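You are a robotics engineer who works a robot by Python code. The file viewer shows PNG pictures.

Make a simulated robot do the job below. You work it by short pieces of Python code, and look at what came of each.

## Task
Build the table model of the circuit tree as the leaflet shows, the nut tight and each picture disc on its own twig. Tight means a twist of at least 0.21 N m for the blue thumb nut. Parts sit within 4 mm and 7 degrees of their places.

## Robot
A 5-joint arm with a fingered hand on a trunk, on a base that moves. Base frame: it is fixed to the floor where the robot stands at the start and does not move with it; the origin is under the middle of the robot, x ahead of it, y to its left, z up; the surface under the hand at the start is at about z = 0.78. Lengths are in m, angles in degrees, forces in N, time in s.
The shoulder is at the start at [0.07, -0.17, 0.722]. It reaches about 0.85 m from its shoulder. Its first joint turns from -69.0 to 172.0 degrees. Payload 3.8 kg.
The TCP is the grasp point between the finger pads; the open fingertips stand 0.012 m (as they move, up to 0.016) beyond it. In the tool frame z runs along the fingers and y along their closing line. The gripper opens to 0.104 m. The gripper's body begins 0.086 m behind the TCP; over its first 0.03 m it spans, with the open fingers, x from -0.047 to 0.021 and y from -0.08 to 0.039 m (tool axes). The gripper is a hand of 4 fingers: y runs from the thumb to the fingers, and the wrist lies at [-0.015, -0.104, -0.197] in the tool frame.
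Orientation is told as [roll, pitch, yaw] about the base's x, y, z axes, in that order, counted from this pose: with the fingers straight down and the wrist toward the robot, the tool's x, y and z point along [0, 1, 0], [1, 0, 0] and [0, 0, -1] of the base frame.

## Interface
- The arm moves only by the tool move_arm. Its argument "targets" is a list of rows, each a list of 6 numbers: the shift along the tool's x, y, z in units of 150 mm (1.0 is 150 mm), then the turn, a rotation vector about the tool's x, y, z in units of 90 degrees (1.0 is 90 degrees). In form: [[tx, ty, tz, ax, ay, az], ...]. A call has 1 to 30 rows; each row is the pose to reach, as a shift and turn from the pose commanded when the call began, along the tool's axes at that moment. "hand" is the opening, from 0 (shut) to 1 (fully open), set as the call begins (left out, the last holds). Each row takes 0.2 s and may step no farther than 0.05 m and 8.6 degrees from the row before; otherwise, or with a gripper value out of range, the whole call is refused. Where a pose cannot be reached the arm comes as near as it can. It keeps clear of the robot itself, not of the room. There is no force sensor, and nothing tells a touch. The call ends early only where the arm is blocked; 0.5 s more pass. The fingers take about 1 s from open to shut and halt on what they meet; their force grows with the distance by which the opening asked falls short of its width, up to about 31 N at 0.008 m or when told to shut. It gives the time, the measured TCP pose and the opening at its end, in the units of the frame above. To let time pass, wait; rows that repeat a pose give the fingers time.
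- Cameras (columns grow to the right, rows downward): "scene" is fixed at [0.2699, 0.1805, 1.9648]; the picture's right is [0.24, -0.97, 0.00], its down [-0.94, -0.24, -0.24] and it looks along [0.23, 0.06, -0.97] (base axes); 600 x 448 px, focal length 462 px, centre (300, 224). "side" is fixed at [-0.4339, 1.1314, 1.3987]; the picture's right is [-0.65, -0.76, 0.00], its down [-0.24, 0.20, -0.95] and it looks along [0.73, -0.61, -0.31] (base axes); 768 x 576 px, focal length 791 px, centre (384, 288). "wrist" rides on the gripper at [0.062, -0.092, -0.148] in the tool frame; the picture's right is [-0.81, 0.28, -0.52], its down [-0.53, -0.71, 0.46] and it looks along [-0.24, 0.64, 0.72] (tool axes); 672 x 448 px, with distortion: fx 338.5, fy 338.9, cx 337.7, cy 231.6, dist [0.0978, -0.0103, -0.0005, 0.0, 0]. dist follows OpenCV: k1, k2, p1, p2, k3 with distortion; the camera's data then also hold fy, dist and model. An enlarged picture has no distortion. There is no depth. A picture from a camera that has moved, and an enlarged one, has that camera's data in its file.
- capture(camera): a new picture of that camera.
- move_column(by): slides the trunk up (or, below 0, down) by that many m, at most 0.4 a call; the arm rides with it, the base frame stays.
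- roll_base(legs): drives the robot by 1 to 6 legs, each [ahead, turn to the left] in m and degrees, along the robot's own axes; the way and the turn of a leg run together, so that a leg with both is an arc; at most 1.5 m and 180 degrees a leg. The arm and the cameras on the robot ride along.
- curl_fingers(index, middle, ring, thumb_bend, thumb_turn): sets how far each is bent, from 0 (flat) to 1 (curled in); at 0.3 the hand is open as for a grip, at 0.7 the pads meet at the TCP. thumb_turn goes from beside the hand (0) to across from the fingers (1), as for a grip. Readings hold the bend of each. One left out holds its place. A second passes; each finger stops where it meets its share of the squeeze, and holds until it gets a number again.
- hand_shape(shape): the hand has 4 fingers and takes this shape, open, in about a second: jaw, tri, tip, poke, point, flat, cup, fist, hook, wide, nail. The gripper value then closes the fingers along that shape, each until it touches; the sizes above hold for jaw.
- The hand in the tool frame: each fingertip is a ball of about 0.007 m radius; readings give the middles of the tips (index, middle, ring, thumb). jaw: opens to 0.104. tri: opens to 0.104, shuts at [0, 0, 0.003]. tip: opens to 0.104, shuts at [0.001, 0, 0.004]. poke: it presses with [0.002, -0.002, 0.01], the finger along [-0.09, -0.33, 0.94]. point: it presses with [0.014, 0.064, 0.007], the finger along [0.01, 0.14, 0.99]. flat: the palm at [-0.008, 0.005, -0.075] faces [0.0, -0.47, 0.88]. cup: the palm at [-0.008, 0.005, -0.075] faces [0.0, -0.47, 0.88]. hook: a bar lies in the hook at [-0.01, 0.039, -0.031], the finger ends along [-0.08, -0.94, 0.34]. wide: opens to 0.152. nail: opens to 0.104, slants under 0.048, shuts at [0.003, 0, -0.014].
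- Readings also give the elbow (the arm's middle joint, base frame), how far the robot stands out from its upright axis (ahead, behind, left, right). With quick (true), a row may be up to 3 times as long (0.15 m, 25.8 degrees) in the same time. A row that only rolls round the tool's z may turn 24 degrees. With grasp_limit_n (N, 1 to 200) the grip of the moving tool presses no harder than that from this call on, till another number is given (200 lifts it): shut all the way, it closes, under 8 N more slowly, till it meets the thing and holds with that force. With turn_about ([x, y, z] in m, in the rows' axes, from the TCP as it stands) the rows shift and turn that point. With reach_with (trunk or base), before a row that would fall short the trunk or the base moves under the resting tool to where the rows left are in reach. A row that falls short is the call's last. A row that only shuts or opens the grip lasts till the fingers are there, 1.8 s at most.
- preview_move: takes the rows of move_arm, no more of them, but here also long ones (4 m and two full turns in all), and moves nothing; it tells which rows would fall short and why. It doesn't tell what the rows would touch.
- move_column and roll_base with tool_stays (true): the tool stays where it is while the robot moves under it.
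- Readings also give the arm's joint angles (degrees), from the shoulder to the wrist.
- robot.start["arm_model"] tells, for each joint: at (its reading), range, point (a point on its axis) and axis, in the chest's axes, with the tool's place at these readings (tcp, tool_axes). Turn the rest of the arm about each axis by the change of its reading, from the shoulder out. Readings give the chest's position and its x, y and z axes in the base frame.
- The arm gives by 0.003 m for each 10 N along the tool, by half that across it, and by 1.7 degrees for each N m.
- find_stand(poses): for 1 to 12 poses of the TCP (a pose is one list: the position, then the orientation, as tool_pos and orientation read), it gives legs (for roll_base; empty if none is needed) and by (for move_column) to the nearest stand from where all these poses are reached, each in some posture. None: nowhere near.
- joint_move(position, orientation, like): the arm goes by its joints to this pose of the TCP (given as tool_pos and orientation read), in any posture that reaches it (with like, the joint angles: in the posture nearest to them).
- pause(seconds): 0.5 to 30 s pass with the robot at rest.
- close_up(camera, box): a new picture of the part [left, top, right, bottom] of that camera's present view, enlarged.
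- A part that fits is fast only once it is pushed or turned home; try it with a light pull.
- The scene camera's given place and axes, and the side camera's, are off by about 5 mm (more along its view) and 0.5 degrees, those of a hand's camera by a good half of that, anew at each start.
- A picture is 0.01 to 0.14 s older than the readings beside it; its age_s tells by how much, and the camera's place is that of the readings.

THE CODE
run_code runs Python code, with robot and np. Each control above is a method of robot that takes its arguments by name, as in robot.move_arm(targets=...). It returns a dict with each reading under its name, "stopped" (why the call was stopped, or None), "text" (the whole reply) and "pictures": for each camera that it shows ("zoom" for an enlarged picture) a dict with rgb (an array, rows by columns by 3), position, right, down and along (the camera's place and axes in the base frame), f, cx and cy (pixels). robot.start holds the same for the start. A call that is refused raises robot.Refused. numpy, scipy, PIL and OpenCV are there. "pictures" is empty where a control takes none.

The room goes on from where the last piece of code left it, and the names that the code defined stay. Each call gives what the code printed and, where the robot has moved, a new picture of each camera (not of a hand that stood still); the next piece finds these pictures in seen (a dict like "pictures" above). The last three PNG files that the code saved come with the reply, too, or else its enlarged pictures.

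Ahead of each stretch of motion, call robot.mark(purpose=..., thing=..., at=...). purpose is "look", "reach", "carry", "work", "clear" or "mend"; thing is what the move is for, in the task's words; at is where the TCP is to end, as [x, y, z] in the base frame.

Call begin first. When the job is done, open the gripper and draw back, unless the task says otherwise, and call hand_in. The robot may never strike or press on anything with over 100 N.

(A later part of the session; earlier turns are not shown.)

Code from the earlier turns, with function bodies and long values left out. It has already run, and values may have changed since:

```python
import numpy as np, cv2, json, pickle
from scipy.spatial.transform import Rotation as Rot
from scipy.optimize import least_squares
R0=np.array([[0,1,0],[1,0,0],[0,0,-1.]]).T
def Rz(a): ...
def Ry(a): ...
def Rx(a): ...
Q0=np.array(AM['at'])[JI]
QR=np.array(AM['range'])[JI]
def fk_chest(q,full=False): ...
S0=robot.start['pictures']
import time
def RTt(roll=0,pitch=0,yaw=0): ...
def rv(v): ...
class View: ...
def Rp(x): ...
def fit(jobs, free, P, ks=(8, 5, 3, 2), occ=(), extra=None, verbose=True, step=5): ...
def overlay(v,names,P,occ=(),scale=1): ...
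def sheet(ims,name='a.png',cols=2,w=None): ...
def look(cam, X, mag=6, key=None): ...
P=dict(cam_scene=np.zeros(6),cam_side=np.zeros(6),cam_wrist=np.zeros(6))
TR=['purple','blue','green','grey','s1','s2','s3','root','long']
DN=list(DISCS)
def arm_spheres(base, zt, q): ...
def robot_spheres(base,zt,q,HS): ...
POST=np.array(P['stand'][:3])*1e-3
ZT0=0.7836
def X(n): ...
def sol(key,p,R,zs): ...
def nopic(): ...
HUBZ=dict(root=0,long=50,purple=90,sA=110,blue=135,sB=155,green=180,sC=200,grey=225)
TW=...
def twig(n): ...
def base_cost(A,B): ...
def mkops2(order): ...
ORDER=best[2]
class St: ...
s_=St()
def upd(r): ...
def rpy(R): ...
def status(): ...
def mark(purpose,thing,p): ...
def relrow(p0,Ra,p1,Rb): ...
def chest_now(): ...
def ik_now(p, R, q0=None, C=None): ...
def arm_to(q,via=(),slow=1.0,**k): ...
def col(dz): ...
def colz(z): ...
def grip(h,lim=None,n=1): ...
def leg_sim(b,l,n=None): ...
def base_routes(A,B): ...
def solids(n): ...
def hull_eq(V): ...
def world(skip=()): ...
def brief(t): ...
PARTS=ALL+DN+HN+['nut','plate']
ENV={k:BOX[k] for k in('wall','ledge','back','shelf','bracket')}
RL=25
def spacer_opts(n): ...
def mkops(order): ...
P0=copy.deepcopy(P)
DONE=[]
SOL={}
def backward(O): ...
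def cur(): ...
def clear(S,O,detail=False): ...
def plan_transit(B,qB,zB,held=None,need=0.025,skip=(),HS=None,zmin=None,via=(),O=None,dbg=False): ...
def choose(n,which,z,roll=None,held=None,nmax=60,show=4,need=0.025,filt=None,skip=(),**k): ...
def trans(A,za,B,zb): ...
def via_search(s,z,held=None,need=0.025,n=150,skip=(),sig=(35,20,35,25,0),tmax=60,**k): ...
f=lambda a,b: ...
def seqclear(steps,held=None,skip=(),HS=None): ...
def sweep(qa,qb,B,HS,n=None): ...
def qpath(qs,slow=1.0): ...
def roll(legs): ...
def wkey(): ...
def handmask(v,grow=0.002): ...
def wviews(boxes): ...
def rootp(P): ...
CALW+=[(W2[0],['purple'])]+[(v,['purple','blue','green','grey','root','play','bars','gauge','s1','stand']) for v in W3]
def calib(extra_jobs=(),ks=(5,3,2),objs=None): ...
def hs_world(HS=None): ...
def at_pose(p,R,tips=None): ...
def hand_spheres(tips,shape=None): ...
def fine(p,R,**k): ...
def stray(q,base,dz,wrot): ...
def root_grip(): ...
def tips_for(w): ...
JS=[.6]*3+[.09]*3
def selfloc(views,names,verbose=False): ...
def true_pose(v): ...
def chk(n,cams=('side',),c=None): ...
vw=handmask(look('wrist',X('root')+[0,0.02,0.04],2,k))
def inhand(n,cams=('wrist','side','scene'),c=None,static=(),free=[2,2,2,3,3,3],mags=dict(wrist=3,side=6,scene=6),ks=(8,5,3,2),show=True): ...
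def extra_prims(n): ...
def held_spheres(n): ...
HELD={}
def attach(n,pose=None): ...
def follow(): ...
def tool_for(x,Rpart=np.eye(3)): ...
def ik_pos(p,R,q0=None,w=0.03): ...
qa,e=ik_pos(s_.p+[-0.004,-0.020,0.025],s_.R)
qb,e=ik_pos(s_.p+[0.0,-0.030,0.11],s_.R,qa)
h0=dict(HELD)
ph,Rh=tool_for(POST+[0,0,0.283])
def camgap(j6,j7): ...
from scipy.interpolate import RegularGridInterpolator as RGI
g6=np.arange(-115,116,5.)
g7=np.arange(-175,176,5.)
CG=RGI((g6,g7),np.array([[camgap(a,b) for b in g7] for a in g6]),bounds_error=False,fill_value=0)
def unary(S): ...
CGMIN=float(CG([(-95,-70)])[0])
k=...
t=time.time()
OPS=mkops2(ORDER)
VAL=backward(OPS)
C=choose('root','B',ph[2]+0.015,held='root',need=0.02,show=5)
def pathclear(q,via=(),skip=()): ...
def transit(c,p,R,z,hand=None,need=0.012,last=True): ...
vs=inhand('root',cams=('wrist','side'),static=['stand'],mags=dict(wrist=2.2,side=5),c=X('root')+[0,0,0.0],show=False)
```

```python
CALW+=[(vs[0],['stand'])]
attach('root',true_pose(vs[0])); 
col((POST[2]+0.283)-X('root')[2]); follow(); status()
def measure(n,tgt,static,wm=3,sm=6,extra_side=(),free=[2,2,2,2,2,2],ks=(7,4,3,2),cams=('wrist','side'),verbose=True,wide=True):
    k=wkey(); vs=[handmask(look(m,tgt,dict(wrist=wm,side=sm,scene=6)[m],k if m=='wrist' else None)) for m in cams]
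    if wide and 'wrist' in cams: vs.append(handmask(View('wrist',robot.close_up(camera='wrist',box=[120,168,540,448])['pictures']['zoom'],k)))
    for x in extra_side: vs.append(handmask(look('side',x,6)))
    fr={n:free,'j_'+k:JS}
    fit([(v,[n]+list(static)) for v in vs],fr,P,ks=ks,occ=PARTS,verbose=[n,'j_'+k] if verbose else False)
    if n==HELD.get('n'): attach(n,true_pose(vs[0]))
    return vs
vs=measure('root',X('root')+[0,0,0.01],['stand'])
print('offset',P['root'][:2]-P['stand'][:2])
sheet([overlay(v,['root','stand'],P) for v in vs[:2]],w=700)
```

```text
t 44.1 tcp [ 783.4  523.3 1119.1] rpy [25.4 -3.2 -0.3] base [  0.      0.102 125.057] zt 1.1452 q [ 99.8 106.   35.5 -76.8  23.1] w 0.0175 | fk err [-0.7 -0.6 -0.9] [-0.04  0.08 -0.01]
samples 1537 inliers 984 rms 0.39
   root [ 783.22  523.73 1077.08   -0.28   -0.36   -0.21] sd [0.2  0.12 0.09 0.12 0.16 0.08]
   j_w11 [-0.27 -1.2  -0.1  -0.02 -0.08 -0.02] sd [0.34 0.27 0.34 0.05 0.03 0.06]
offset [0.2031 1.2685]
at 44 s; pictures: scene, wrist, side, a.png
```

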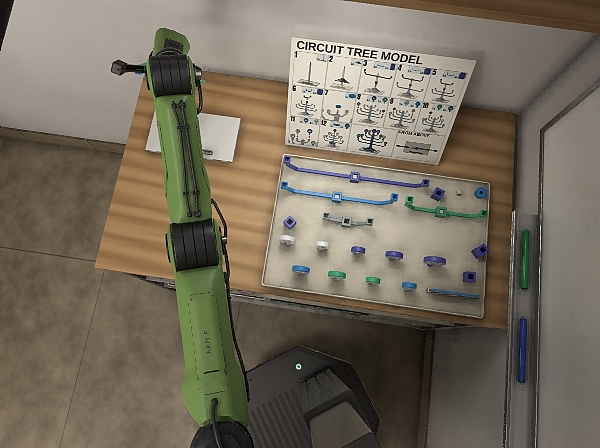

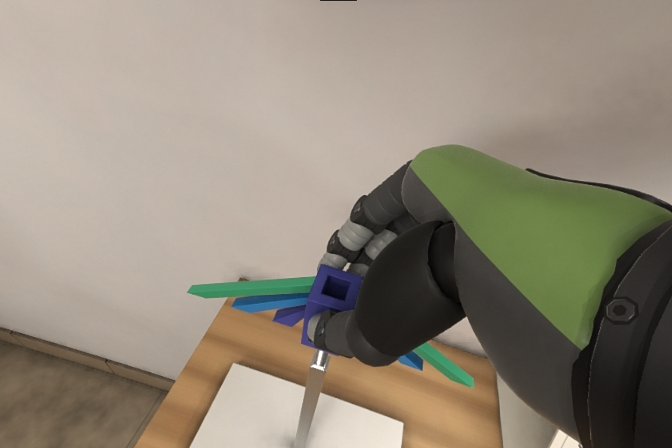

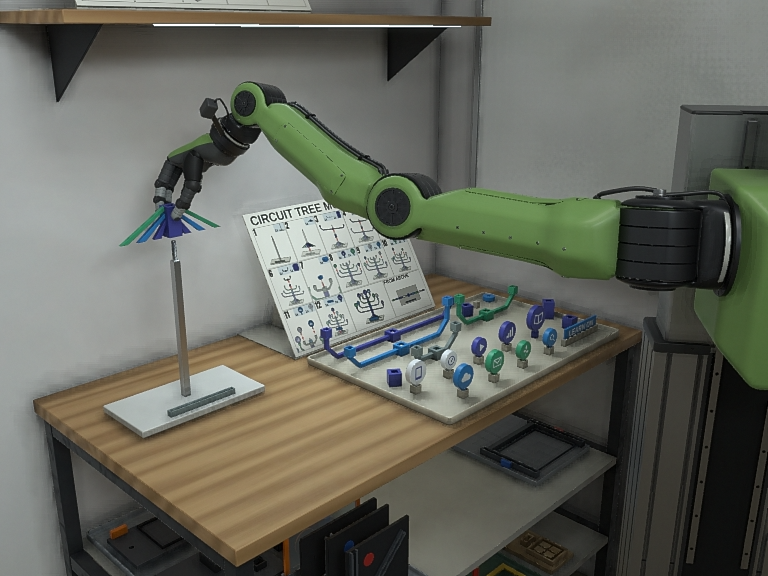

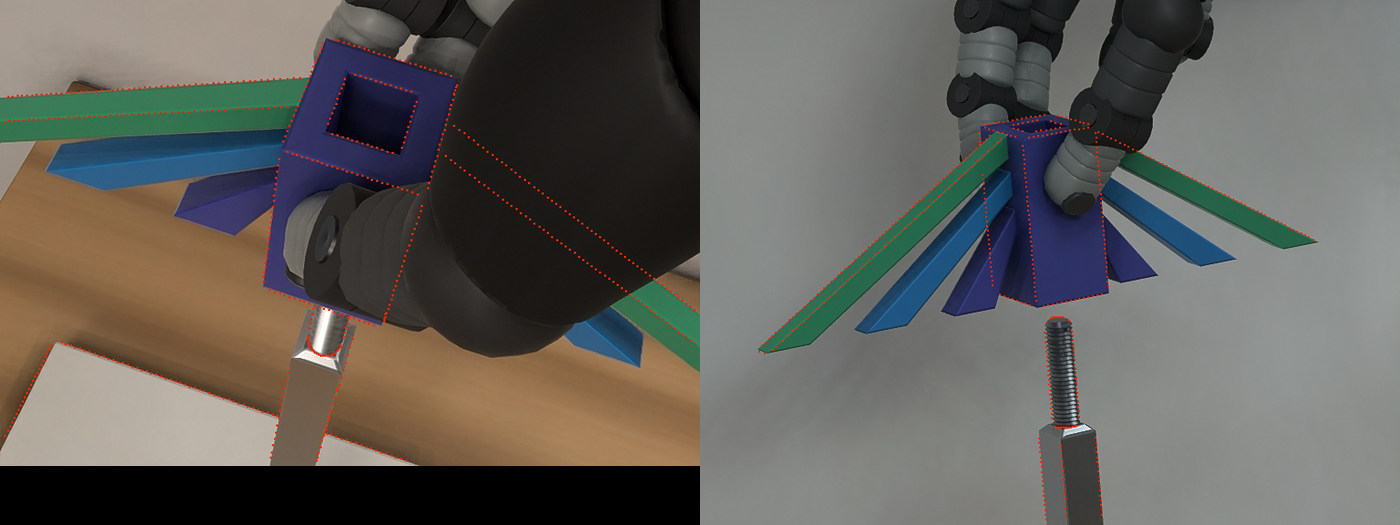

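```python
def nudge(n,xy,yaw=0.0,piv=0.0,rows=2,rot=1.0):
    # bring the held part's axis upright over xy (mm); piv: height in the part that is to be exact
    Rn=Rp(P[n]); c=X(n)+Rn@[0,0,piv]; dR=rv(rot*Rot.from_matrix(Rz(yaw)@Rn.T).as_rotvec()); ct=np.r_[np.array(xy)*1e-3,c[2]]
    pt=X(n)-Rn@HELD['R'].T@HELD['t']; p=s_.p+(ct+dR@(pt-c)-pt); R=dR@s_.R
    q,z,e=ik_now(p,R); assert e<0.2,e
    F0=fk_chest(s_.q); F1=fk_chest(q); print('nudge',np.round((p-s_.p)[:2]*1e3,2),'dz %.1f'%((z-s_.p[2])*1e3),'dq',np.round(q-s_.q,2))
    return relrow(*F0,*F1),z-s_.p[2]
def do_nudge(*a,zlim=(-0.004,0.03),**k):
    row,dz=nudge(*a,**k); assert zlim[0]<dz<zlim[1],dz
    upd(robot.move_arm(targets=[row]*2)); follow()
do_nudge('root',P['stand'][:2],piv=0.025); status()
vs=measure('root',X('root')+[0,0,0.01],['stand']); print('offset',P['root'][:2]-P['stand'][:2]); nopic()
```

```text
nudge [ 0.07 -1.43] dz -3.4 dq [ 0.76  0.13 -0.07 -0.03 -0.56]
t 44.7 tcp [ 782.4  521.9 1115. ] rpy [25.8 -2.7 -0.3] base [  0.001   0.102 125.057] zt 1.1452 q [100.6 106.1  35.4 -77.   22.9] w 0.0175 | fk err [-1.5 -1.  -1.1] [-0.07 -0.11 -0.08]
samples 1546 inliers 962 rms 0.38
   root [ 783.24  522.16 1073.05   -0.31    0.14    0.22] sd [0.23 0.13 0.1  0.13 0.16 0.08]
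   j_w12 [ 0.03 -0.07 -0.03  0.04 -0.07  0.07] sd [0.4  0.22 0.32 0.03 0.04 0.07]
offset [ 0.2212 -0.3021]
at 45 s; pictures: scene, wrist, side, a.png
```

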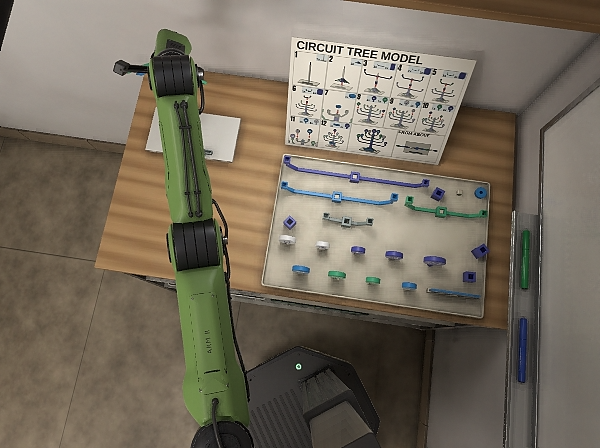

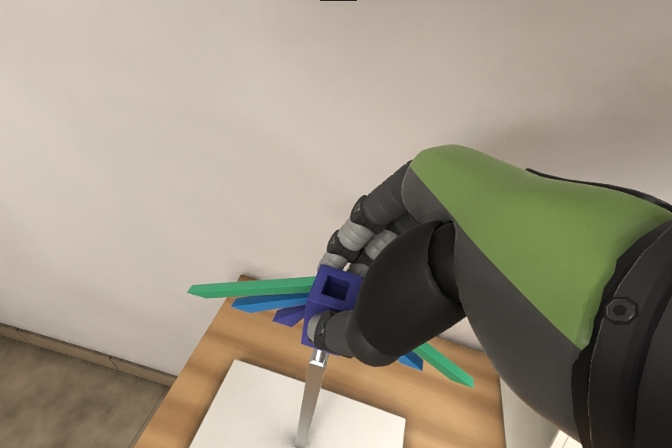

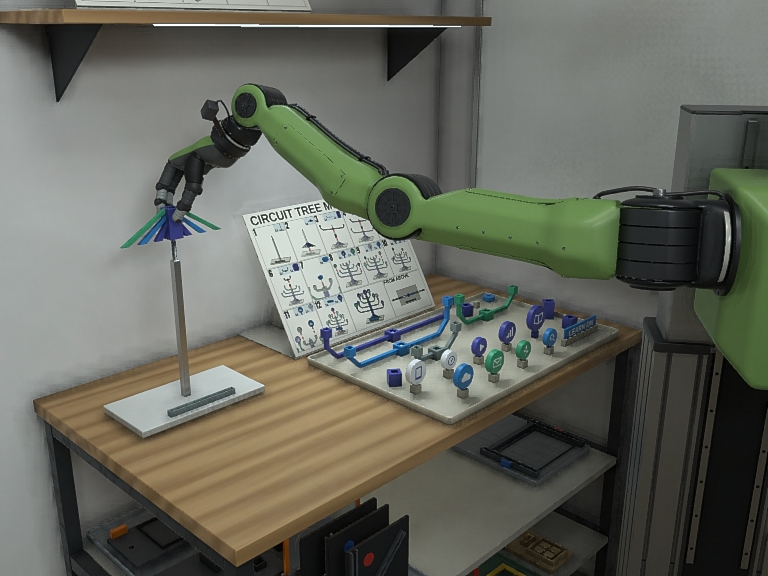

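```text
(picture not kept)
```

```python
def colclear(dz,skip=()):
    HS=hand_spheres(s_.tips); n=HELD.get('n'); S=robot_spheres(s_.base,s_.zt,s_.q,HS); p=arm_spheres(s_.base,s_.zt,s_.q)[0]
    pt=(X(n)-Rp(P[n])@HELD['R'].T@HELD['t']) if n else s_.p; S[:,:3]+=pt-p
    return clear(np.vstack([S+[0,0,z,0] for z in np.linspace(0,dz,int(abs(dz)/0.005)+2)]),world(tuple(skip)+((n,) if n else ())),True),len(S)
POST=X('stand'); ZB=POST[2]
print(colclear(ZB-X('root')[2]))
mark('carry','root piece',POST+[0,0,0.042])
h0=dict(HELD); col(-0.05); follow(); status(); pred=P['root'].copy()
vs=measure('root',X('root')+[0,0,0.02],['stand']); print('moved in hand',np.round(P['root']-pred,2))
sheet([overlay(v,['root','stand'],P) for v in vs[:2]],w=600)
```

```text
({'stand': (0.003, 1210)}, 72)
t 45.7 tcp [ 783.5  521.5 1065.1] rpy [25.8 -2.7 -0.3] base [ -0.      0.101 125.057] zt 1.0953 q [100.6 106.2  35.5 -77.1  22.9] w 0.0175 | fk err [ 0.2  0.4 -1.3] [-0.05 -0.13  0.02]
samples 1511 inliers 973 rms 0.36
   root [ 782.91  522.52 1023.43    0.08    0.32    1.02] sd [0.22 0.12 0.11 0.12 0.17 0.09]
   j_w13 [ 0.36 -0.57  0.57  0.04 -0.07  0.01] sd [0.38 0.21 0.32 0.04 0.04 0.06]
moved in hand [-1.24  0.97  0.37  0.45  0.11  0.85]
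at 46 s; pictures: scene, wrist, side, a.png
```

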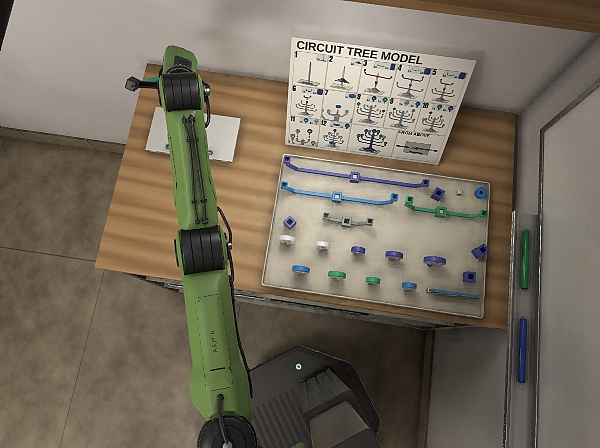

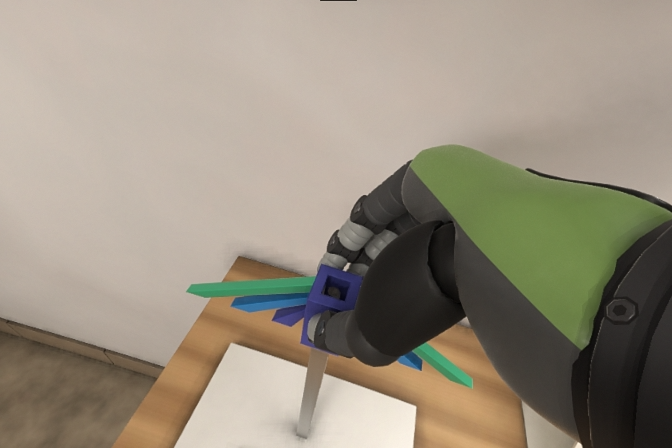

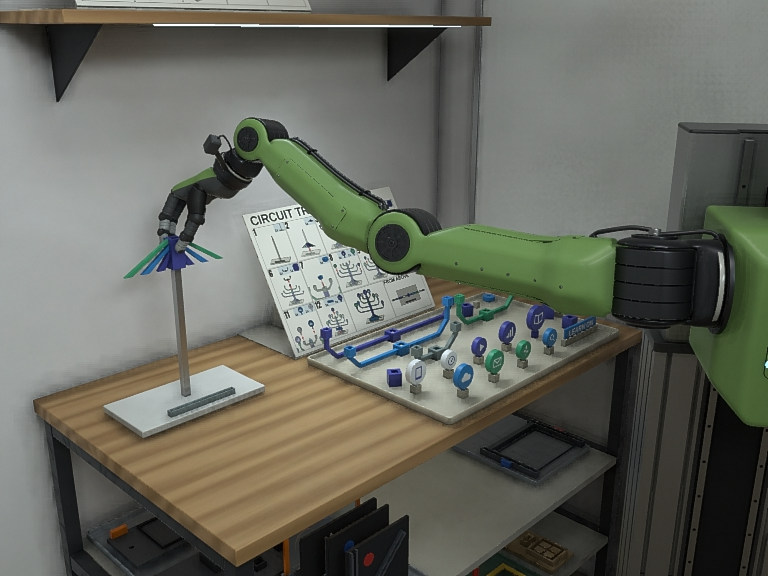

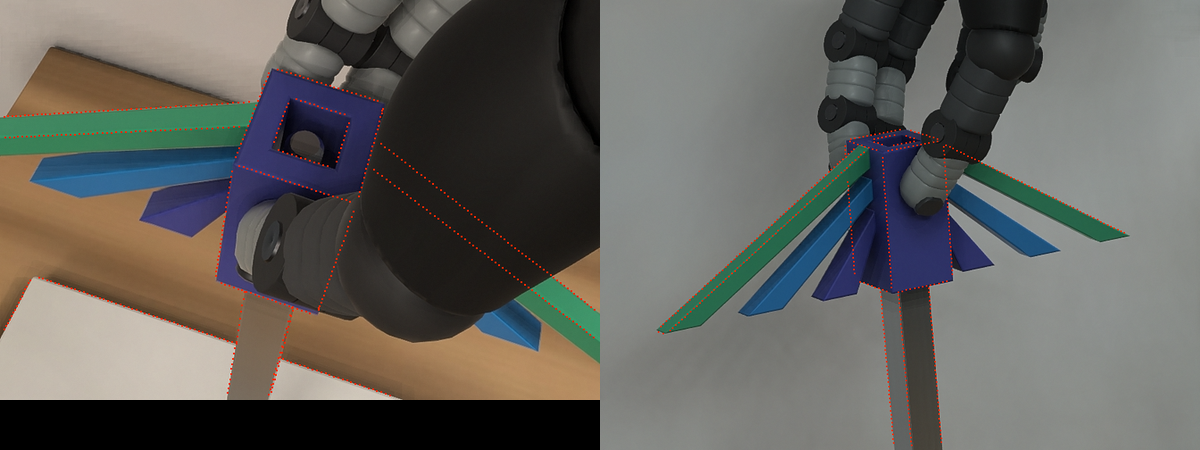

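```python
def shift(du,dv):
    q,z,e=ik_now(s_.p+[du*1e-3,dv*1e-3,0],s_.R); row=relrow(*fk_chest(s_.q),*fk_chest(q)); print('dz %.1f'%((z-s_.p[2])*1e3)); upd(robot.move_arm(targets=[row]*2)); follow()
shift(-0.1,0.85)
col(-0.07); follow(); status(); pred=P['root'].copy()
vs=measure('root',X('root')+[0,0,0.03],['stand']); print('moved in hand',np.round(P['root']-pred,2))
sheet([overlay(v,['root','stand'],P) for v in vs[:2]],w=600)
```

```text
dz -0.1
t 47.5 tcp [783.1 522.1 994.6] rpy [25.8 -2.7 -0.3] base [  0.      0.1   125.053] zt 1.0248 q [100.4 106.1  35.2 -76.8  23. ] w 0.0171 | fk err [-0.9  0.1 -0.8] [ 0.04 -0.03 -0.  ]
samples 1814 inliers 1035 rms 0.34
   root [782.93 522.69 953.52  -0.3   -0.45  -0.07] sd [0.15 0.08 0.09 0.12 0.14 0.07]
   j_w14 [-0.22 -1.5   0.41 -0.05  0.   -0.02] sd [0.32 0.18 0.22 0.03 0.04 0.07]
moved in hand [ 1.08 -0.79  1.29 -0.36 -0.84 -1.06]
at 47 s; pictures: scene, wrist, side, a.png
```

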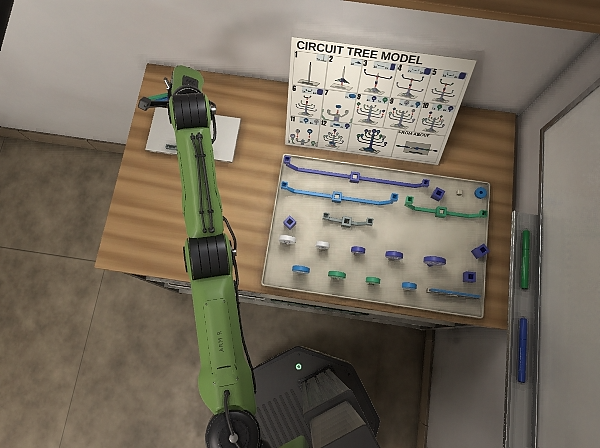

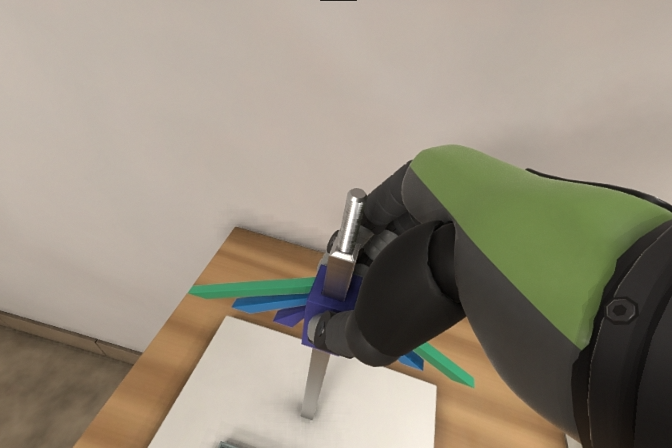

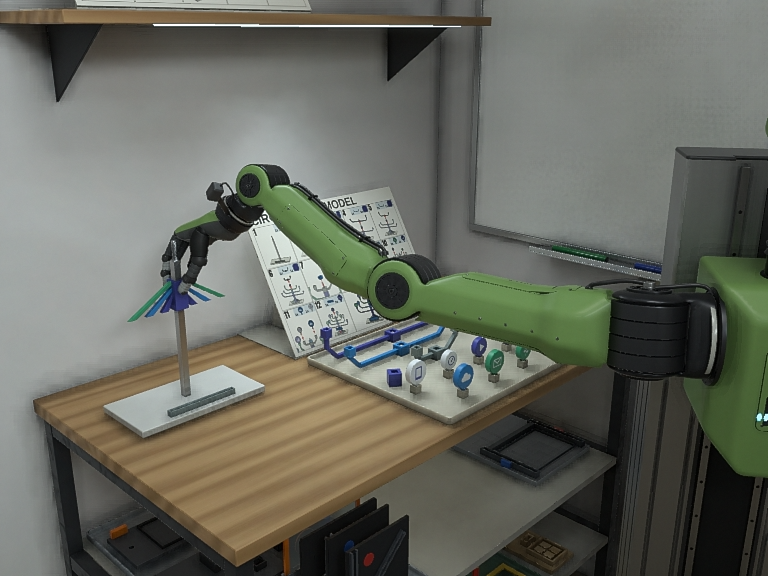

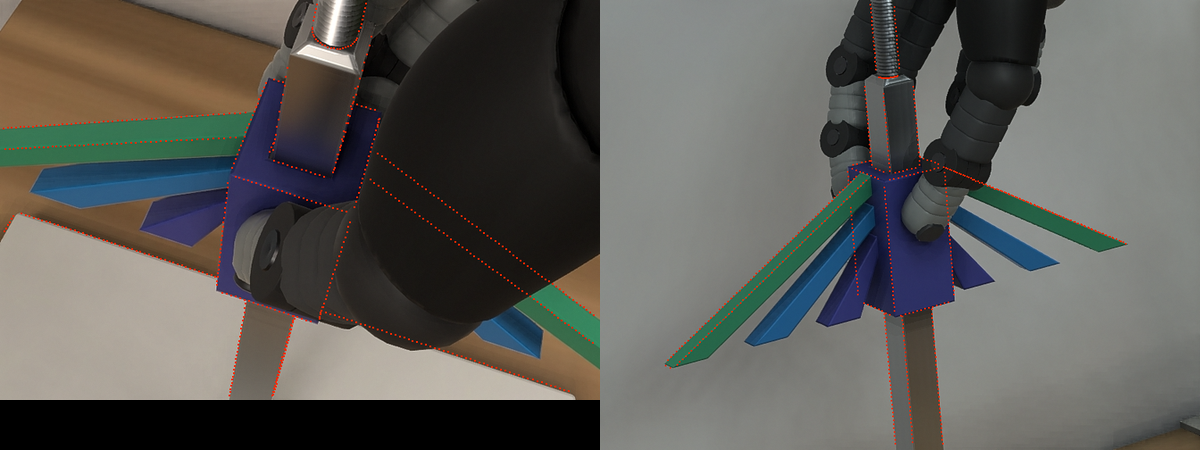

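```python
S=hs_world(); S=S[[i for i in range(len(S)) if i not in(9,10,11,21,22,23,45,46,47)]]; print(clear(np.vstack([S+[0,0,-z,0] for z in np.arange(0,0.16,0.005)]),world(('root',))))
col(ZB+0.0003-X('root')[2]); follow(); status()
vs=measure('root',X('root')+[0,0,0.03],['stand'])
CALW+=[(vs[0],['stand']),(vs[2],['stand'])]
sheet([overlay(v,['root','stand'],P) for v in vs[:2]],w=600)
```

```text
(0.0133, 'stand', 38)
t 49.7 tcp [782.9 522.4 836.1] rpy [25.8 -2.7 -0.1] base [  0.      0.1   125.057] zt 0.8647 q [100.6 106.1  35.5 -77.   22.8] w 0.0173 | fk err [-0.6  1.3 -0.1] [-0.03  0.02  0.07]
samples 2750 inliers 1326 rms 0.36
   root [783.04 522.9  794.22   0.33  -0.41   0.3 ] sd [0.18 0.09 0.13 0.15 0.17 0.1 ]
   j_w15 [ 0.02 -0.31  1.54  0.08 -0.13 -0.08] sd [0.22 0.16 0.23 0.04 0.06 0.07]
at 50 s; pictures: scene, wrist, side, a.png
```

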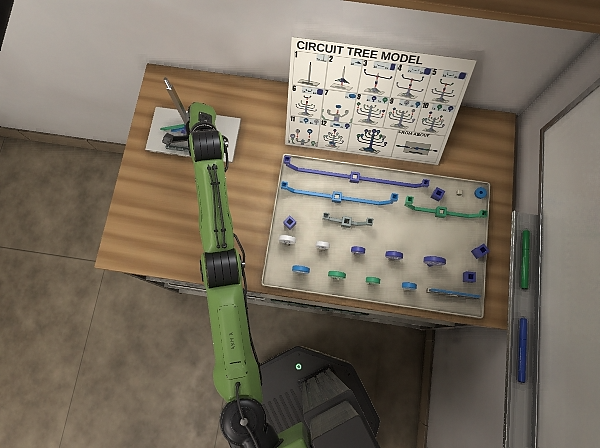

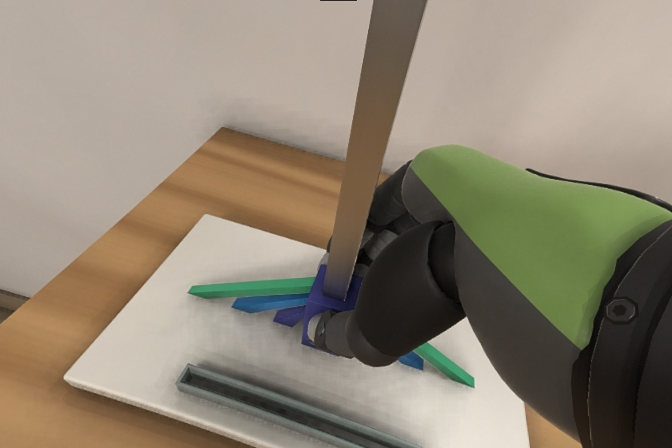

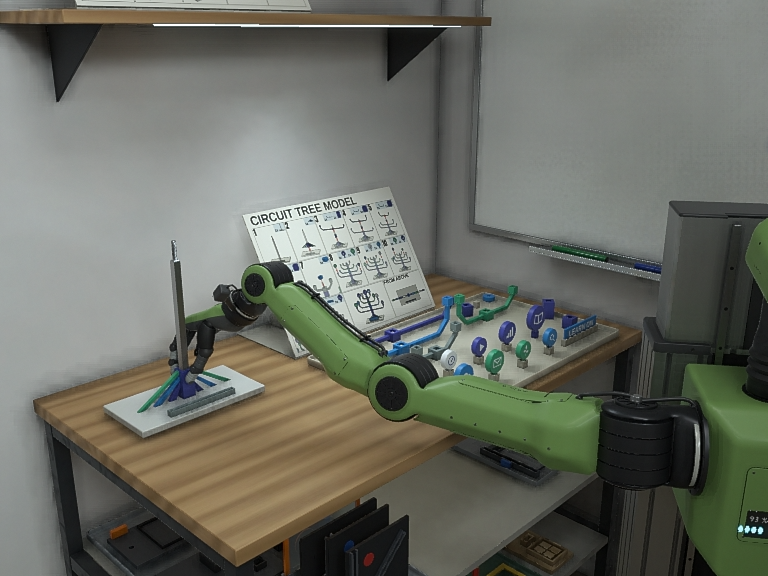

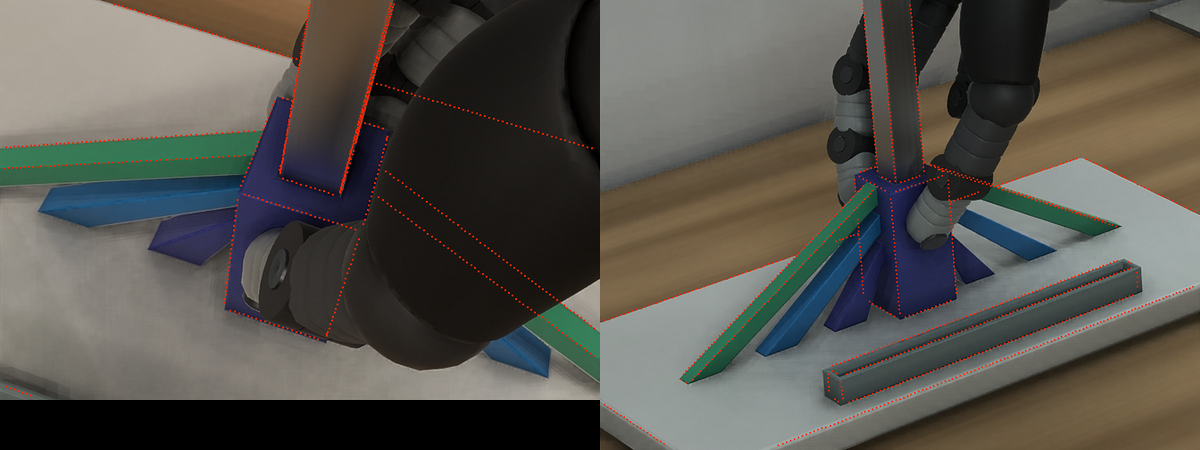

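```python
mark('clear','root piece',s_.p)
grip(0.42); HELD.clear(); DONE.append('root'); P['root']=np.r_[P['stand'][:3],0,0,0]; print(s_.tips)
def grasp_pose(n,r,y,h,pitch=0,dv=None):
    dv=-0.0037*np.sin(np.radians(r)) if dv is None else dv
    return X(n)+Rz(y)@[0,dv,h],Rz(y)@Ry(pitch)@Rx(r)@R0
def grasp_clear(n,p,R,w):
    S=at_pose(p,R,tips_for(w)); return clear(np.vstack([S+[0,0,z,0] for z in np.arange(0,0.07,0.004)]),world((n,)),True)
for l in VAL['long']: print(l['r'],l['y'],len(l['A']),grasp_clear('long',*grasp_pose('long',l['r'],l['y'],0.032),0.04))
C=choose('long','A',0.90,show=6,nmax=80); nopic()
```

```text
[[ 0.0091  0.0295  0.0038]
 [-0.0089  0.029   0.0042]
 [-0.0254 -0.0068 -0.0563]
 [-0.0002 -0.0303  0.0016]]
25 -139.21835238970652 53 {'ledge': (-0.0095, 858)}
at 51 s; pictures: scene, wrist, side, a.png
```

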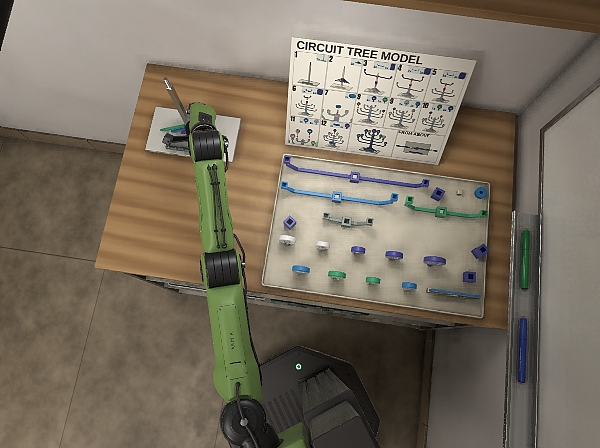

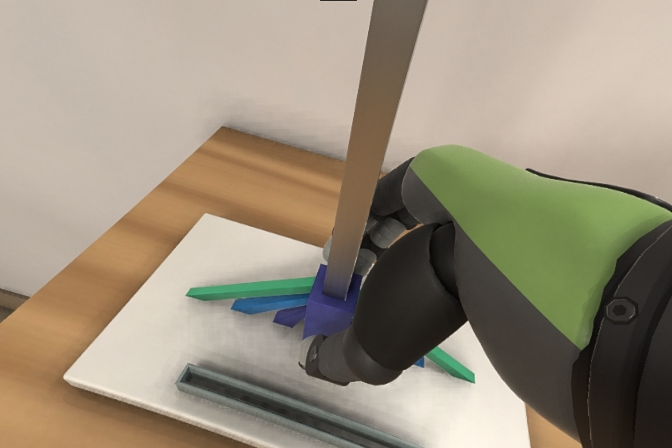

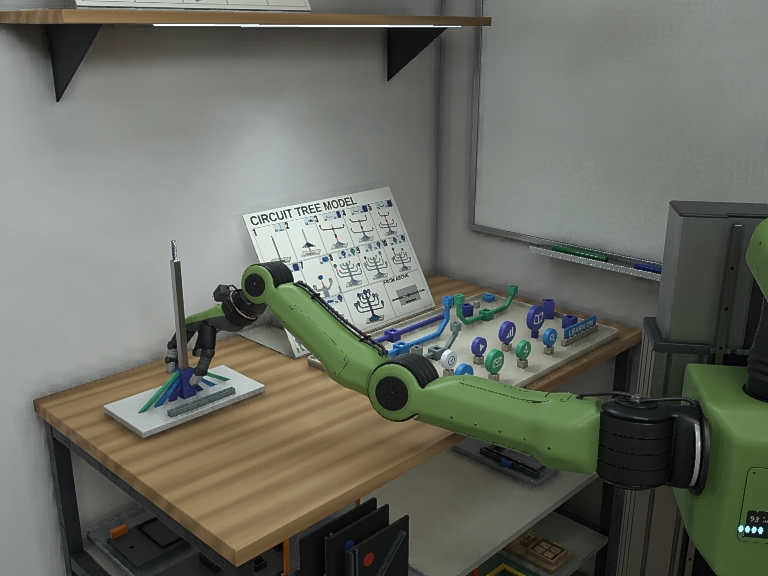

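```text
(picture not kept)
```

```python
ENV['ledge']=([-2,-1,0.905],[0.646,-0.290,0.932]); ENV['wall']=([-2,-1,0],[2,-0.348,3])
GH=dict(root=0.042,long=0.032,s1=0.0195,s2=0.0195,s3=0.0195,purple=0.017,blue=0.017,green=0.015,grey=0.014)
def mkops(order):
    O=[]
    for n,slot in zip(['root','long','purple',order[0],'blue',order[1],'green',order[2],'grey'],HUBZ):
        if n in DONE: continue
        zf=ZB+HUBZ[slot]*1e-3+GH[n]; zg=ZT0+GH[n]
        if n in('long','s1','s2','s3'): op=[(r,k,P0[n][3]+90*k) for k in(-2,-1,0) for r in((RL,32) if n=='long' else (RL,))]
        else: op=[(r,0,P0[n][3]) for r in dict(green=(12,),grey=(0,12)).get(n,(RL,))]
        O.append((n,[(r,y,sol((n,r,k,'g'),np.array(P0[n][:3])*1e-3,RTt(r,0,y),[zg]),sol(('post',r,slot),POST,RTt(r),[zf,zf-HUBZ[slot]*1e-3+0.285])) for r,k,y in op],zg,ZB+0.285+GH[n]))
    O.append(('nut',[(0,y,sol(('nut',0,y,'g'),X('nut'),RTt(0,0,y),[0.795]),sol(('post',0,'nut'),POST,RTt(0),[1.04,1.10])) for y in(-30,-60,-90)],0.795,1.10))
    for n in TW:
        tw=twig(n); rs=dict(mail=(0,12),lens=(0,12),bars=(0,12),gauge=(0,)).get(n,(0,12,24))
        O.append((n,[(r,0,sol((n,r,0,'g'),X(n),RTt(r),[0.83]),sol(('tw',n,r),tw,RTt(r),[tw[2]+0.02,max(tw[2]+0.07,1.05)])) for r in rs],0.83,max(tw[2]+0.07,1.05)))
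    O.append(('plate',[(0,0,sol(('plate',0,-20),X('plate'),RTt(0,-20,0),[0.815,0.92]),sol(('slot',0,-20),POST+[-0.05,0,0],RTt(0,-20,0),[0.825,0.92]))],0.82,0.92))
    O.append(('book',[(r,0,sol(('book',r,0,'g'),X('book'),RTt(r),[0.83]),sol(('post',r,'book'),POST,RTt(r),[1.095,1.13])) for r in(0,12)],0.83,1.13))
    return [o for o in O if o[0] not in DONE]
def ik_pos(p,R,q0=None,w=0.03,C=None):
    o,Rc=C or chest_now(); q0=s_.q if q0 is None else q0
    def f(q):
        a,b=fk_chest(q); return np.r_[o+Rc@a-p,Rot.from_matrix(Rc@b@R.T).as_rotvec()*w,np.maximum(0,CGMIN-CG([q[3:5]]))*0.3,np.maximum(0,8-np.minimum(q-QR[:,0],QR[:,1]-q))*3e-4]
    s=least_squares(f,np.clip(q0,QR[:,0]+2.1,QR[:,1]-2.1),bounds=(QR[:,0]+2,QR[:,1]-2),x_scale=10,xtol=1e-7,ftol=1e-10,gtol=1e-14); return s.x,np.degrees(s.fun[3:6]/w)
def line_q(p,R,offs,q0,C=None):
    Q=[q0]
    for o in offs: Q.append(ik_pos(p+o,R,Q[-1],C=C)[0])
    return Q[1:]
t=time.time(); OPS=mkops2(ORDER); VAL=backward(OPS); print(time.time()-t)
O=world(('long',))
for l in VAL['long']:
    p,R=grasp_pose('long',l['r'],l['y'],0.032); S=at_pose(p,R,tips_for(0.038)); print(l['r'],round(l['y']),len(l['A']),round(l['va'].min(),1),clear(S,O,True))
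    for av in ([0,0.02,0.07],[0,0.035,0.07],[0,0.05,0.07]):
        SS=np.vstack([S+[*(np.array(av)*t),0] for t in np.linspace(0,1,15)]); print('   ',av,clear(SS,world(),True))
nopic()
```

```text
38.32752966880798
25 -139 69 242.0 {}
    [0, 0.02, 0.07] {'long': (0.0041, 267), 'ledge': (0.0049, 614)}
    [0, 0.035, 0.07] {'long': (0.0028, 194)}
    [0, 0.05, 0.07] {'long': (0.0007, 194)}
32 -139 66 241.8 {}
    [0, 0.02, 0.07] {'long': (0.0041, 267), 'ledge': (0.0086, 614)}
    [0, 0.035, 0.07] {'long': (0.0022, 267)}
    [0, 0.05, 0.07] {'long': (0.0013, 206)}
25 -49 279 236.6 {'wall': (0.0055, 54), 'ledge': (-0.0181, 57)}
    [0, 0.02, 0.07] {'long': (0.0028, 328), 'wall': (0.0055, 54), 'ledge': (-0.019, 117)}
    [0, 0.035, 0.07] {'long': (0.0002, 267), 'wall': (0.0055, 54), 'ledge': (-0.019, 117)}
    [0, 0.05, 0.07] {'long': (-0.0024, 267), 'wall': (0.0055, 54), 'ledge': (-0.019, 117)}
at 51 s; pictures: a.png
```

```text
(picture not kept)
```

```python
def choose_pick(n,gp,offs,w,filt=None,nmax=60,show=4,need=0.025,tmax=150,via=None):
    C=[]; O=world(); HSo=hand_spheres(tips_for(w)); On=world((n,)); t0=time.time()
    for l in VAL[n]:
        S=l['A']; S2=S.copy(); near=np.hypot(S[:,0]-s_.base[0],S[:,1]-s_.base[1])<0.016; S2[near,:2]=s_.base[:2]
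        c=base_cost(cur(),S2)[0]+np.abs(S[:,4:9]-s_.q).max(1)/25+np.abs(S[:,4:9]-s_.q).sum(1)/150+l['va']+abs(S[:,3]+gp(l['r'],l['y'])[0][2]-max(s_.zt,1.15))/0.12
        C+=[(c[i],l['va'][i],l['r'],l['y'],S[i]) for i in range(len(S)) if filt is None or filt(S[i],l)]
    C.sort(key=lambda x:x[0]); out=[]
    for c,v,r,y,s in C[:nmax]:
        if time.time()-t0>tmax or len(out)>=show*2: break
        p,R=gp(r,y); Cb=(np.array([s[0],s[1],0]),Rz(s[2])); q,zq,e=ik_now(p,R,s[4:9],C=Cb)
        if e>0.2: continue
        zt=p[2]-zq; Cb=(np.array([s[0],s[1],zt]),Cb[1]); Q=line_q(p,R,offs(r,y),q,Cb); pp=Cb[0]+Cb[1]@fk_chest(Q[-1])[0]
        if np.linalg.norm(pp-p-offs(r,y)[-1])>0.003 or zt>1.47: continue
        ca=clear(np.vstack([robot_spheres(s[:3],zt,x,HSo) for x in qpath([q,*Q],0.15)[0]]),[o for o in On if o[0]!='table'])
        if ca[0]<0.002: print('approach',ca); continue
        T=plan_transit(s[:3],Q[-1],pp[2],None,need,O=O,HS=HSo)
        if not T and via: 
            b=via_search(np.r_[s[:4],Q[-1]],pp[2],need=need,n=via,HS=HSo); T=[b[1]] if b else []
        if T: dq=np.abs(Q[-1]-s_.q); out.append((T[0]['cost']+v+dq.max()/25+dq.sum()/150,r,y,np.r_[s[:4],q,s[9:]],T[0],ca,Q[-1]))
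    out.sort(key=lambda x:x[0])
    for c,r,y,s,t,ca,qp in out[:show]: print('%.1f r%d y%d'%(c,r,y),np.round(s[:4],2),np.round(s[4:9]).astype(int),np.round(qp).astype(int),brief(t),'appr',ca[:2],np.round(t['via']))
    return out
gp=lambda r,y:grasp_pose('long',r,y+(P['long'][3]-P0['long'][3]),0.032)
offs=lambda r,y:[Rz(y)@[0,-0.007,0.02],np.array([-0.008,0.022,0.05]),np.array([-0.01,0.05,0.085])]
t=time.time(); C=choose_pick('long',gp,offs,0.038,filt=lambda s,l:l['y']<-100 and l['r']==25,nmax=69); print(time.time()-t); nopic()
```

```text
33.646058559417725
at 51 s; pictures: a.png
```

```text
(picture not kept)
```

```python
l=[l for l in VAL['long'] if l['y']<-100 and l['r']==25][0]; S=l['A']; ii=np.argsort(l['va']+base_cost(cur(),S)[0])
for i in ii[:12]: print(round(l['va'][i],1),np.round(S[i,:4],2),np.round(S[i,4:10]).astype(int))
s=S[ii[0]]; p,R=gp(25,l['y']); Cb=(np.array([s[0],s[1],0]),Rz(s[2])); q,zq,e=ik_now(p,R,s[4:9],C=Cb); zt=p[2]-zq; Cb=(np.array([s[0],s[1],zt]),Cb[1]); Q=line_q(p,R,offs(25,l['y']),q,Cb); pp=Cb[0]+Cb[1]@fk_chest(Q[-1])[0]; print(zt,Q,pp-p)
plan_transit(s[:3],Q[-1],pp[2],None,0.025,dbg=True); nopic()
```

```text
242.1 [-0.04  0.25 25.    0.43] [ 27  49  39 -89 141  26]
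242.0 [ 0.    0.35 20.    0.39] [ 31  54  33 -82 131  31]
242.2 [-0.04  0.3  25.    0.39] [ 32  54  32 -85 134  30]
242.4 [-0.04  0.25 30.    0.47] [ 29  50  21 -75 143  19]
242.4 [ 0.    0.4  25.    0.33] [ 40  63  16 -73 123  14]
243.0 [-0.04  0.35 30.    0.34] [ 40  63  15 -75 126  13]
242.4 [-0.08  0.2  35.    0.45] [ 32  51  20 -80 144  18]
243.0 [-0.04  0.2  25.    0.43] [ 23  46  50 -97 145  18]
243.3 [ 0.    0.3  20.    0.44] [ 25  49  40 -86 138  29]
242.8 [-0.08  0.2  30.    0.4 ] [ 30  50  39 -94 142  21]
243.6 [ 0.    0.3  25.    0.48] [ 27  49  22 -72 140  20]
243.7 [ 0.    0.35 25.    0.43] [ 33  55  16 -69 133  14]
1.2470260247471607 [array([ 24.7256,  49.439 ,  45.1801, -95.0657, 141.2668]), array([  22.7744,   50.3205,   54.1513, -104.2175,  141.5563]), array([  18.3276,   51.3909,   68.1161, -113.    ,  142.9971])] [-0.0092  0.0497  0.0845]
ba wall -0.6473710791848155 0.8977315633639505
ab 1.247 (-0.0042, 'bracket', 222); ab 1.239 (-0.0036, 'bracket', 288); ab 1.214 (-0.0069, 'blue', 5571); ab 1.189 (-0.0092, 'purple', 4971); ab 1.264 (-0.0079, 'bracket', 223); ab 1.289 (-0.0165, 'shelf', 333); ab 1.314 (-0.0254, 'shelf', 65); ab 1.339 (-0.0295, 'shelf', 65); ab 1.364 (-0.0295, 'shelf', 65); ab 1.389 (-0.0295, 'shelf', 65); ab 1.414 (-0.0295, 'shelf', 65); ab 1.439 (-0.0295, 'shelf', 65); ab 1.464 (-0.0295, 'shelf', 65); ba wall -0.6473710791848154 0.9294680510285758
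ab 1.247 (-0.0042, 'bracket', 222); ab 1.239 (-0.0036, 'bracket', 288); ab 1.214 (-0.0072, 'blue', 6126); ab 1.189 (-0.0089, 'purple', 5528); ab 1.264 (-0.0079, 'bracket', 223); ab 1.289 (-0.0165, 'shelf', 333); ab 1.314 (-0.0254, 'shelf', 65); ab 1.339 (-0.0295, 'shelf', 65); ab 1.364 (-0.0295, 'shelf', 65); ab 1.389 (-0.0295, 'shelf', 65); ab 1.414 (-0.0295, 'shelf', 65); ab 1.439 (-0.0295, 'shelf', 65); ab 1.464 (-0.0295, 'shelf', 65);
at 51 s; pictures: a.png
```

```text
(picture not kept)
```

```python
Vd=View('side',S0['side'])
def onplane(v,px,ax,val): o,d=v.ray(*px,P); return o+d*(val-o[ax])/d[ax]
tip=onplane(Vd,(57,100),0,0.985); print(tip,onplane(Vd,(99,26),1,tip[1]),onplane(Vd,(47,26),1,tip[1]))
tip2=onplane(Vd,(389,80),0,0.985); print(tip2,onplane(Vd,(441,30),1,tip2[1]))
ENV.pop('bracket',None)
def world(skip=()):
    O=[(n,hull_eq(V),V.min(0),V.max(0)) for n in PARTS if n not in skip for V in solids(n)]
    for n,b in ENV.items(): O.append((n,None,np.array(b[0],float),np.array(b[1],float)))
    V=np.array([[u,v,z] for v in(-0.156,0.275) for u,z in((0.79,0.78),(0.943,1.05),(0.98,0.78),(0.98,1.05))]); O.append(('leaflet',hull_eq(V),V.min(0),V.max(0)))
    for t in(tip,tip2):
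        V=np.array([[u,t[1]+dv,z] for dv in(-0.015,0.015) for u,z in((0.985,1.275),(0.985,1.40),(0.79,1.40))]); O.append(('bracket',hull_eq(V),V.min(0),V.max(0)))
    return O
def ik_pos(p,R,q0=None,w=(0.06,0.015,0.06),C=None,soft=True):
    o,Rc=C or chest_now(); q0=s_.q if q0 is None else q0; w=np.array(w)*np.ones(3)
    def f(q):
        a,b=fk_chest(q); r=np.r_[(o+Rc@a-p)*3,Rot.from_matrix(R.T@Rc@b).as_rotvec()*w]
        return np.r_[r,np.maximum(0,CGMIN-0.004-CG([q[3:5]]))*2,np.maximum(0,8-np.minimum(q-QR[:,0],QR[:,1]-q))*3e-3] if soft else r
    s=least_squares(f,np.clip(q0,QR[:,0]+2.1,QR[:,1]-2.1),bounds=(QR[:,0]+2,QR[:,1]-2),x_scale=10,xtol=1e-7,ftol=1e-10,gtol=1e-14); return s.x,np.degrees(s.fun[3:6]/w)
def line_q(p,R,offs,q0,C=None):
    Q=[q0]
    for o in offs: Q.append(ik_pos(p+o,R,Q[-1],w=0.03,C=C)[0])
    return Q[1:]
offs=lambda r,y:[Rz(y)@[0,-0.007,0.02],np.array([-0.008,0.022,0.05]),np.array([-0.01,0.055,0.085]),np.array([-0.01,0.10,0.13])]
t=time.time(); C=choose_pick('long',gp,offs,0.038,filt=lambda s,l:l['y']<-100 and l['r']==25,nmax=69); print(time.time()-t); nopic()
```

```text
[0.985  0.5945 1.2818] [0.8146 0.5945 1.3966] [0.9881 0.5945 1.3968]
[ 0.985  -0.19    1.2807] [ 0.8311 -0.19    1.391 ]
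257.0 r25 y-139 [ 0.    0.4  25.    0.33] [ 39  63  15 -72 123] [  70   69   17 -108   98] cost 10.3 col +0.297 ab legs [[0.32, -70.43], [0.0, -29.63]] col +0.000 clear (0.0258, 'stand', 3272) end (0.0739, 'book', 34) appr (0.0097, 'ledge') []
257.7 r25 y-139 [-0.04  0.35 30.    0.34] [ 39  63  14 -74 127] [  72   70   14 -109  102] cost 10.2 col +0.301 ab legs [[0.26, -52.28], [0.0, -42.78]] col +0.000 clear (0.0253, 'stand', 3409) end (0.0737, 'book', 34) appr (0.0098, 'ledge') []
259.7 r25 y-139 [-0.12  0.2  40.    0.37] [ 38  59  17 -83 138] [  74   66    9 -110  113] cost 12.1 col +0.326 ab legs [[0.16, 30.03], [0.0, -115.09]] col +0.000 clear (0.0466, 'shelf', 7) end (0.0743, 'book', 22) appr (0.0108, 'ledge') []
260.0 r25 y-139 [-0.08  0.25 35.    0.4 ] [ 35  56  15 -76 138] [  67   63   10 -109  118] cost 10.9 col +0.361 ab legs [[0.17, -14.38], [0.0, -75.68]] col +0.000 clear (0.025, 'shelf', 7) end (9, '', -1) appr (0.0107, 'ledge') []
49.74997353553772
at 51 s; pictures: a.png
```

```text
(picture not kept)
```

```python
def to_pre(c,p,R,offl,w):
    _,r,y,s,t,ca,qp=c
    if abs(t['z1']-s_.zt)>0.006: col(t['z1']-s_.zt)
    if t['order']=='ab':
        cl=pathclear(qp,t['via']); assert cl[0]>0.012,cl
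        arm_to(qp,via=t['via'],hand=w/0.104); roll(t['legs'])
        if abs(t['z2']-s_.zt)>0.012: col(t['z2']-s_.zt)
        return []
    if t['legs']: roll(t['legs'])
    if abs(t['z2']-s_.zt)>0.012:
        cl=pathclear(qp,t['via']); assert cl[0]>0.012,cl
        arm_to(qp,via=t['via'],hand=w/0.104); col(t['z2']-s_.zt); return []
    return [*t['via'],qp]
def approach_plan(n,p,R,offl,q0,w,pre=()):
    q,e=ik_pos(p,R,q0,soft=False); Rr=chest_now()[1]@fk_chest(q)[1]; Q=line_q(p,Rr,offl,q)[::-1]
    via=list(pre[:-1])+(Q if len(pre) else Q[1:]); HS=hand_spheres(tips_for(w)); path=qpath([s_.q,*via,q],0.2)[0]
    o,Rc=chest_now(); S=[]
    for x in path:
        a,b=fk_chest(x); A=robot_spheres(s_.base,s_.zt,x,HS); A[:,:3]+=o+Rc@a-arm_spheres(s_.base,s_.zt,x)[0]; S.append(A)
    print('rot err',np.round(e,2),'q',np.round(q,1),'clear',{k:v[0] for k,v in clear(np.vstack(S),world(),True).items()})
    return q,via
c=C[0]; pg,Rg=gp(c[1],c[2]); ol=offs(c[1],c[2])
mark('reach','long spacer',pg)
pre=to_pre(c,pg,Rg,ol,0.038); status()
qg,via=approach_plan('long',pg,Rg,ol,c[3][4:9],0.038,pre)
k=wkey(); vw=handmask(look('wrist',X('long')+[0,0,0.02],2,k)); sheet([overlay(vw,TR+DN,P)])
```

```text
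PREVIEW would fall short: row 6 (row 6: the arm is stretched; short by 0.033 m and 4.0 degrees; another posture of the arm reaches the last pose; with reach_with the robot looks for a place from which the rows are in reach)
fingertips at the last pose, as now bent (base frame): [[0.41, 0.78, 0.934], [0.399, 0.766, 0.935], [0.38, 0.768, 1.004], [0.361, 0.808, 0.953]]
Traceback (most recent call last):
  File "code67", line 25, in <module>
    pre=to_pre(c,pg,Rg,ol,0.038); status()
  File "code67", line 7, in to_pre
    arm_to(qp,via=t['via'],hand=w/0.104); roll(t['legs'])
    ~~~~~~^^^^^^^^^^^^^^^^^^^^^^^^^^^^^^
RuntimeError: falls short
at 55 s; pictures: scene, wrist, side
```

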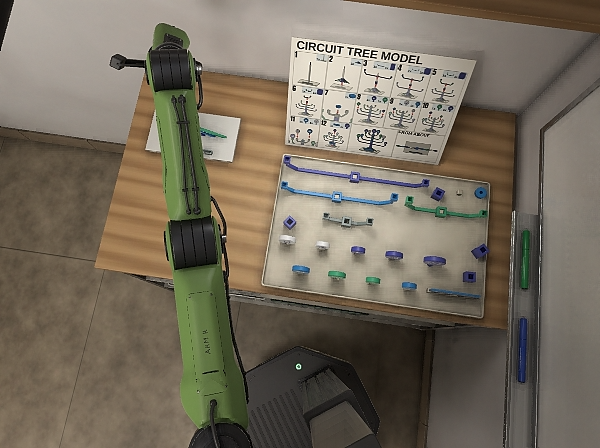

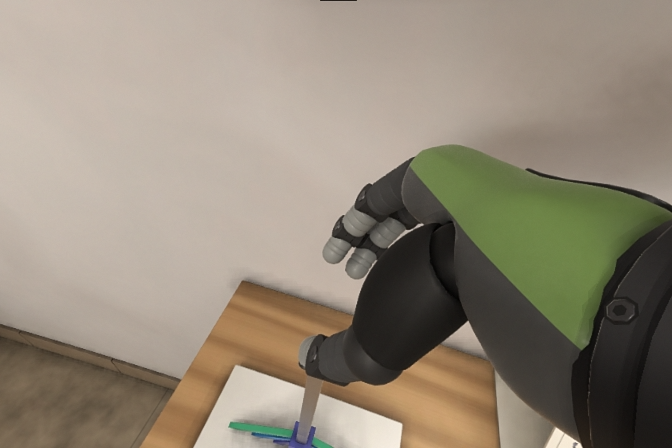

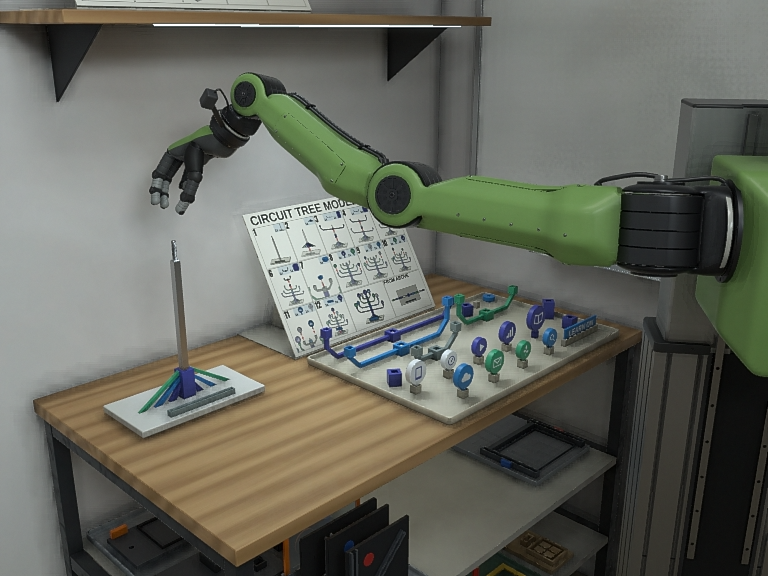

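```python
qp=c[6]; Q,F=qpath([s_.q,qp]); print(np.round(Q[4:9],1))
def pvq(Q,F0=None):
    F0=F0 or fk_chest(s_.q); r=robot.preview_move(targets=[relrow(*F0,*fk_chest(q)) for q in Q]); return r.get('would fall short')
for N in (12,14,16,20,25,30):
    Qn=np.linspace(s_.q,qp,N+1)[1:]; print(N,str(pvq(Qn))[:150])
def svmin(q):
    p,R=fk_chest(q); J=[]
    for i in range(5):
        x=np.array(q,float); x[i]+=1e-3; a,b=fk_chest(x); J.append(np.r_[a-p,Rot.from_matrix(b@R.T).as_rotvec()*0.2]/np.radians(1e-3))
    return np.linalg.svd(np.array(J))[1][-1]
print([round(svmin(q),4) for q in Q]); print(svmin([141.5,124.4,23.6,-97.3,-73.1]),svmin(Q0)); nopic()
```

```text
[[ 91.6  95.1  29.8 -86.1  44.9]
 [ 88.9  91.8  28.2 -88.9  51.5]
 [ 86.2  88.5  26.6 -91.8  58.3]
 [ 83.4  85.   24.9 -94.7  65.3]
 [ 80.5  81.6  23.2 -97.7  72.3]]
12 None
14 None
16 None
20 None
25 None
30 None
[np.float64(0.0949), np.float64(0.099), np.float64(0.1076), np.float64(0.1162), np.float64(0.1239), np.float64(0.1296), np.float64(0.1324), np.float64(0.1326), np.float64(0.1308), np.float64(0.1274), np.float64(0.123), np.float64(0.1175), np.float64(0.1145)]
0.07998666253346925 0.02063495610057542
at 55 s; pictures: scene, wrist, side, a.png
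```

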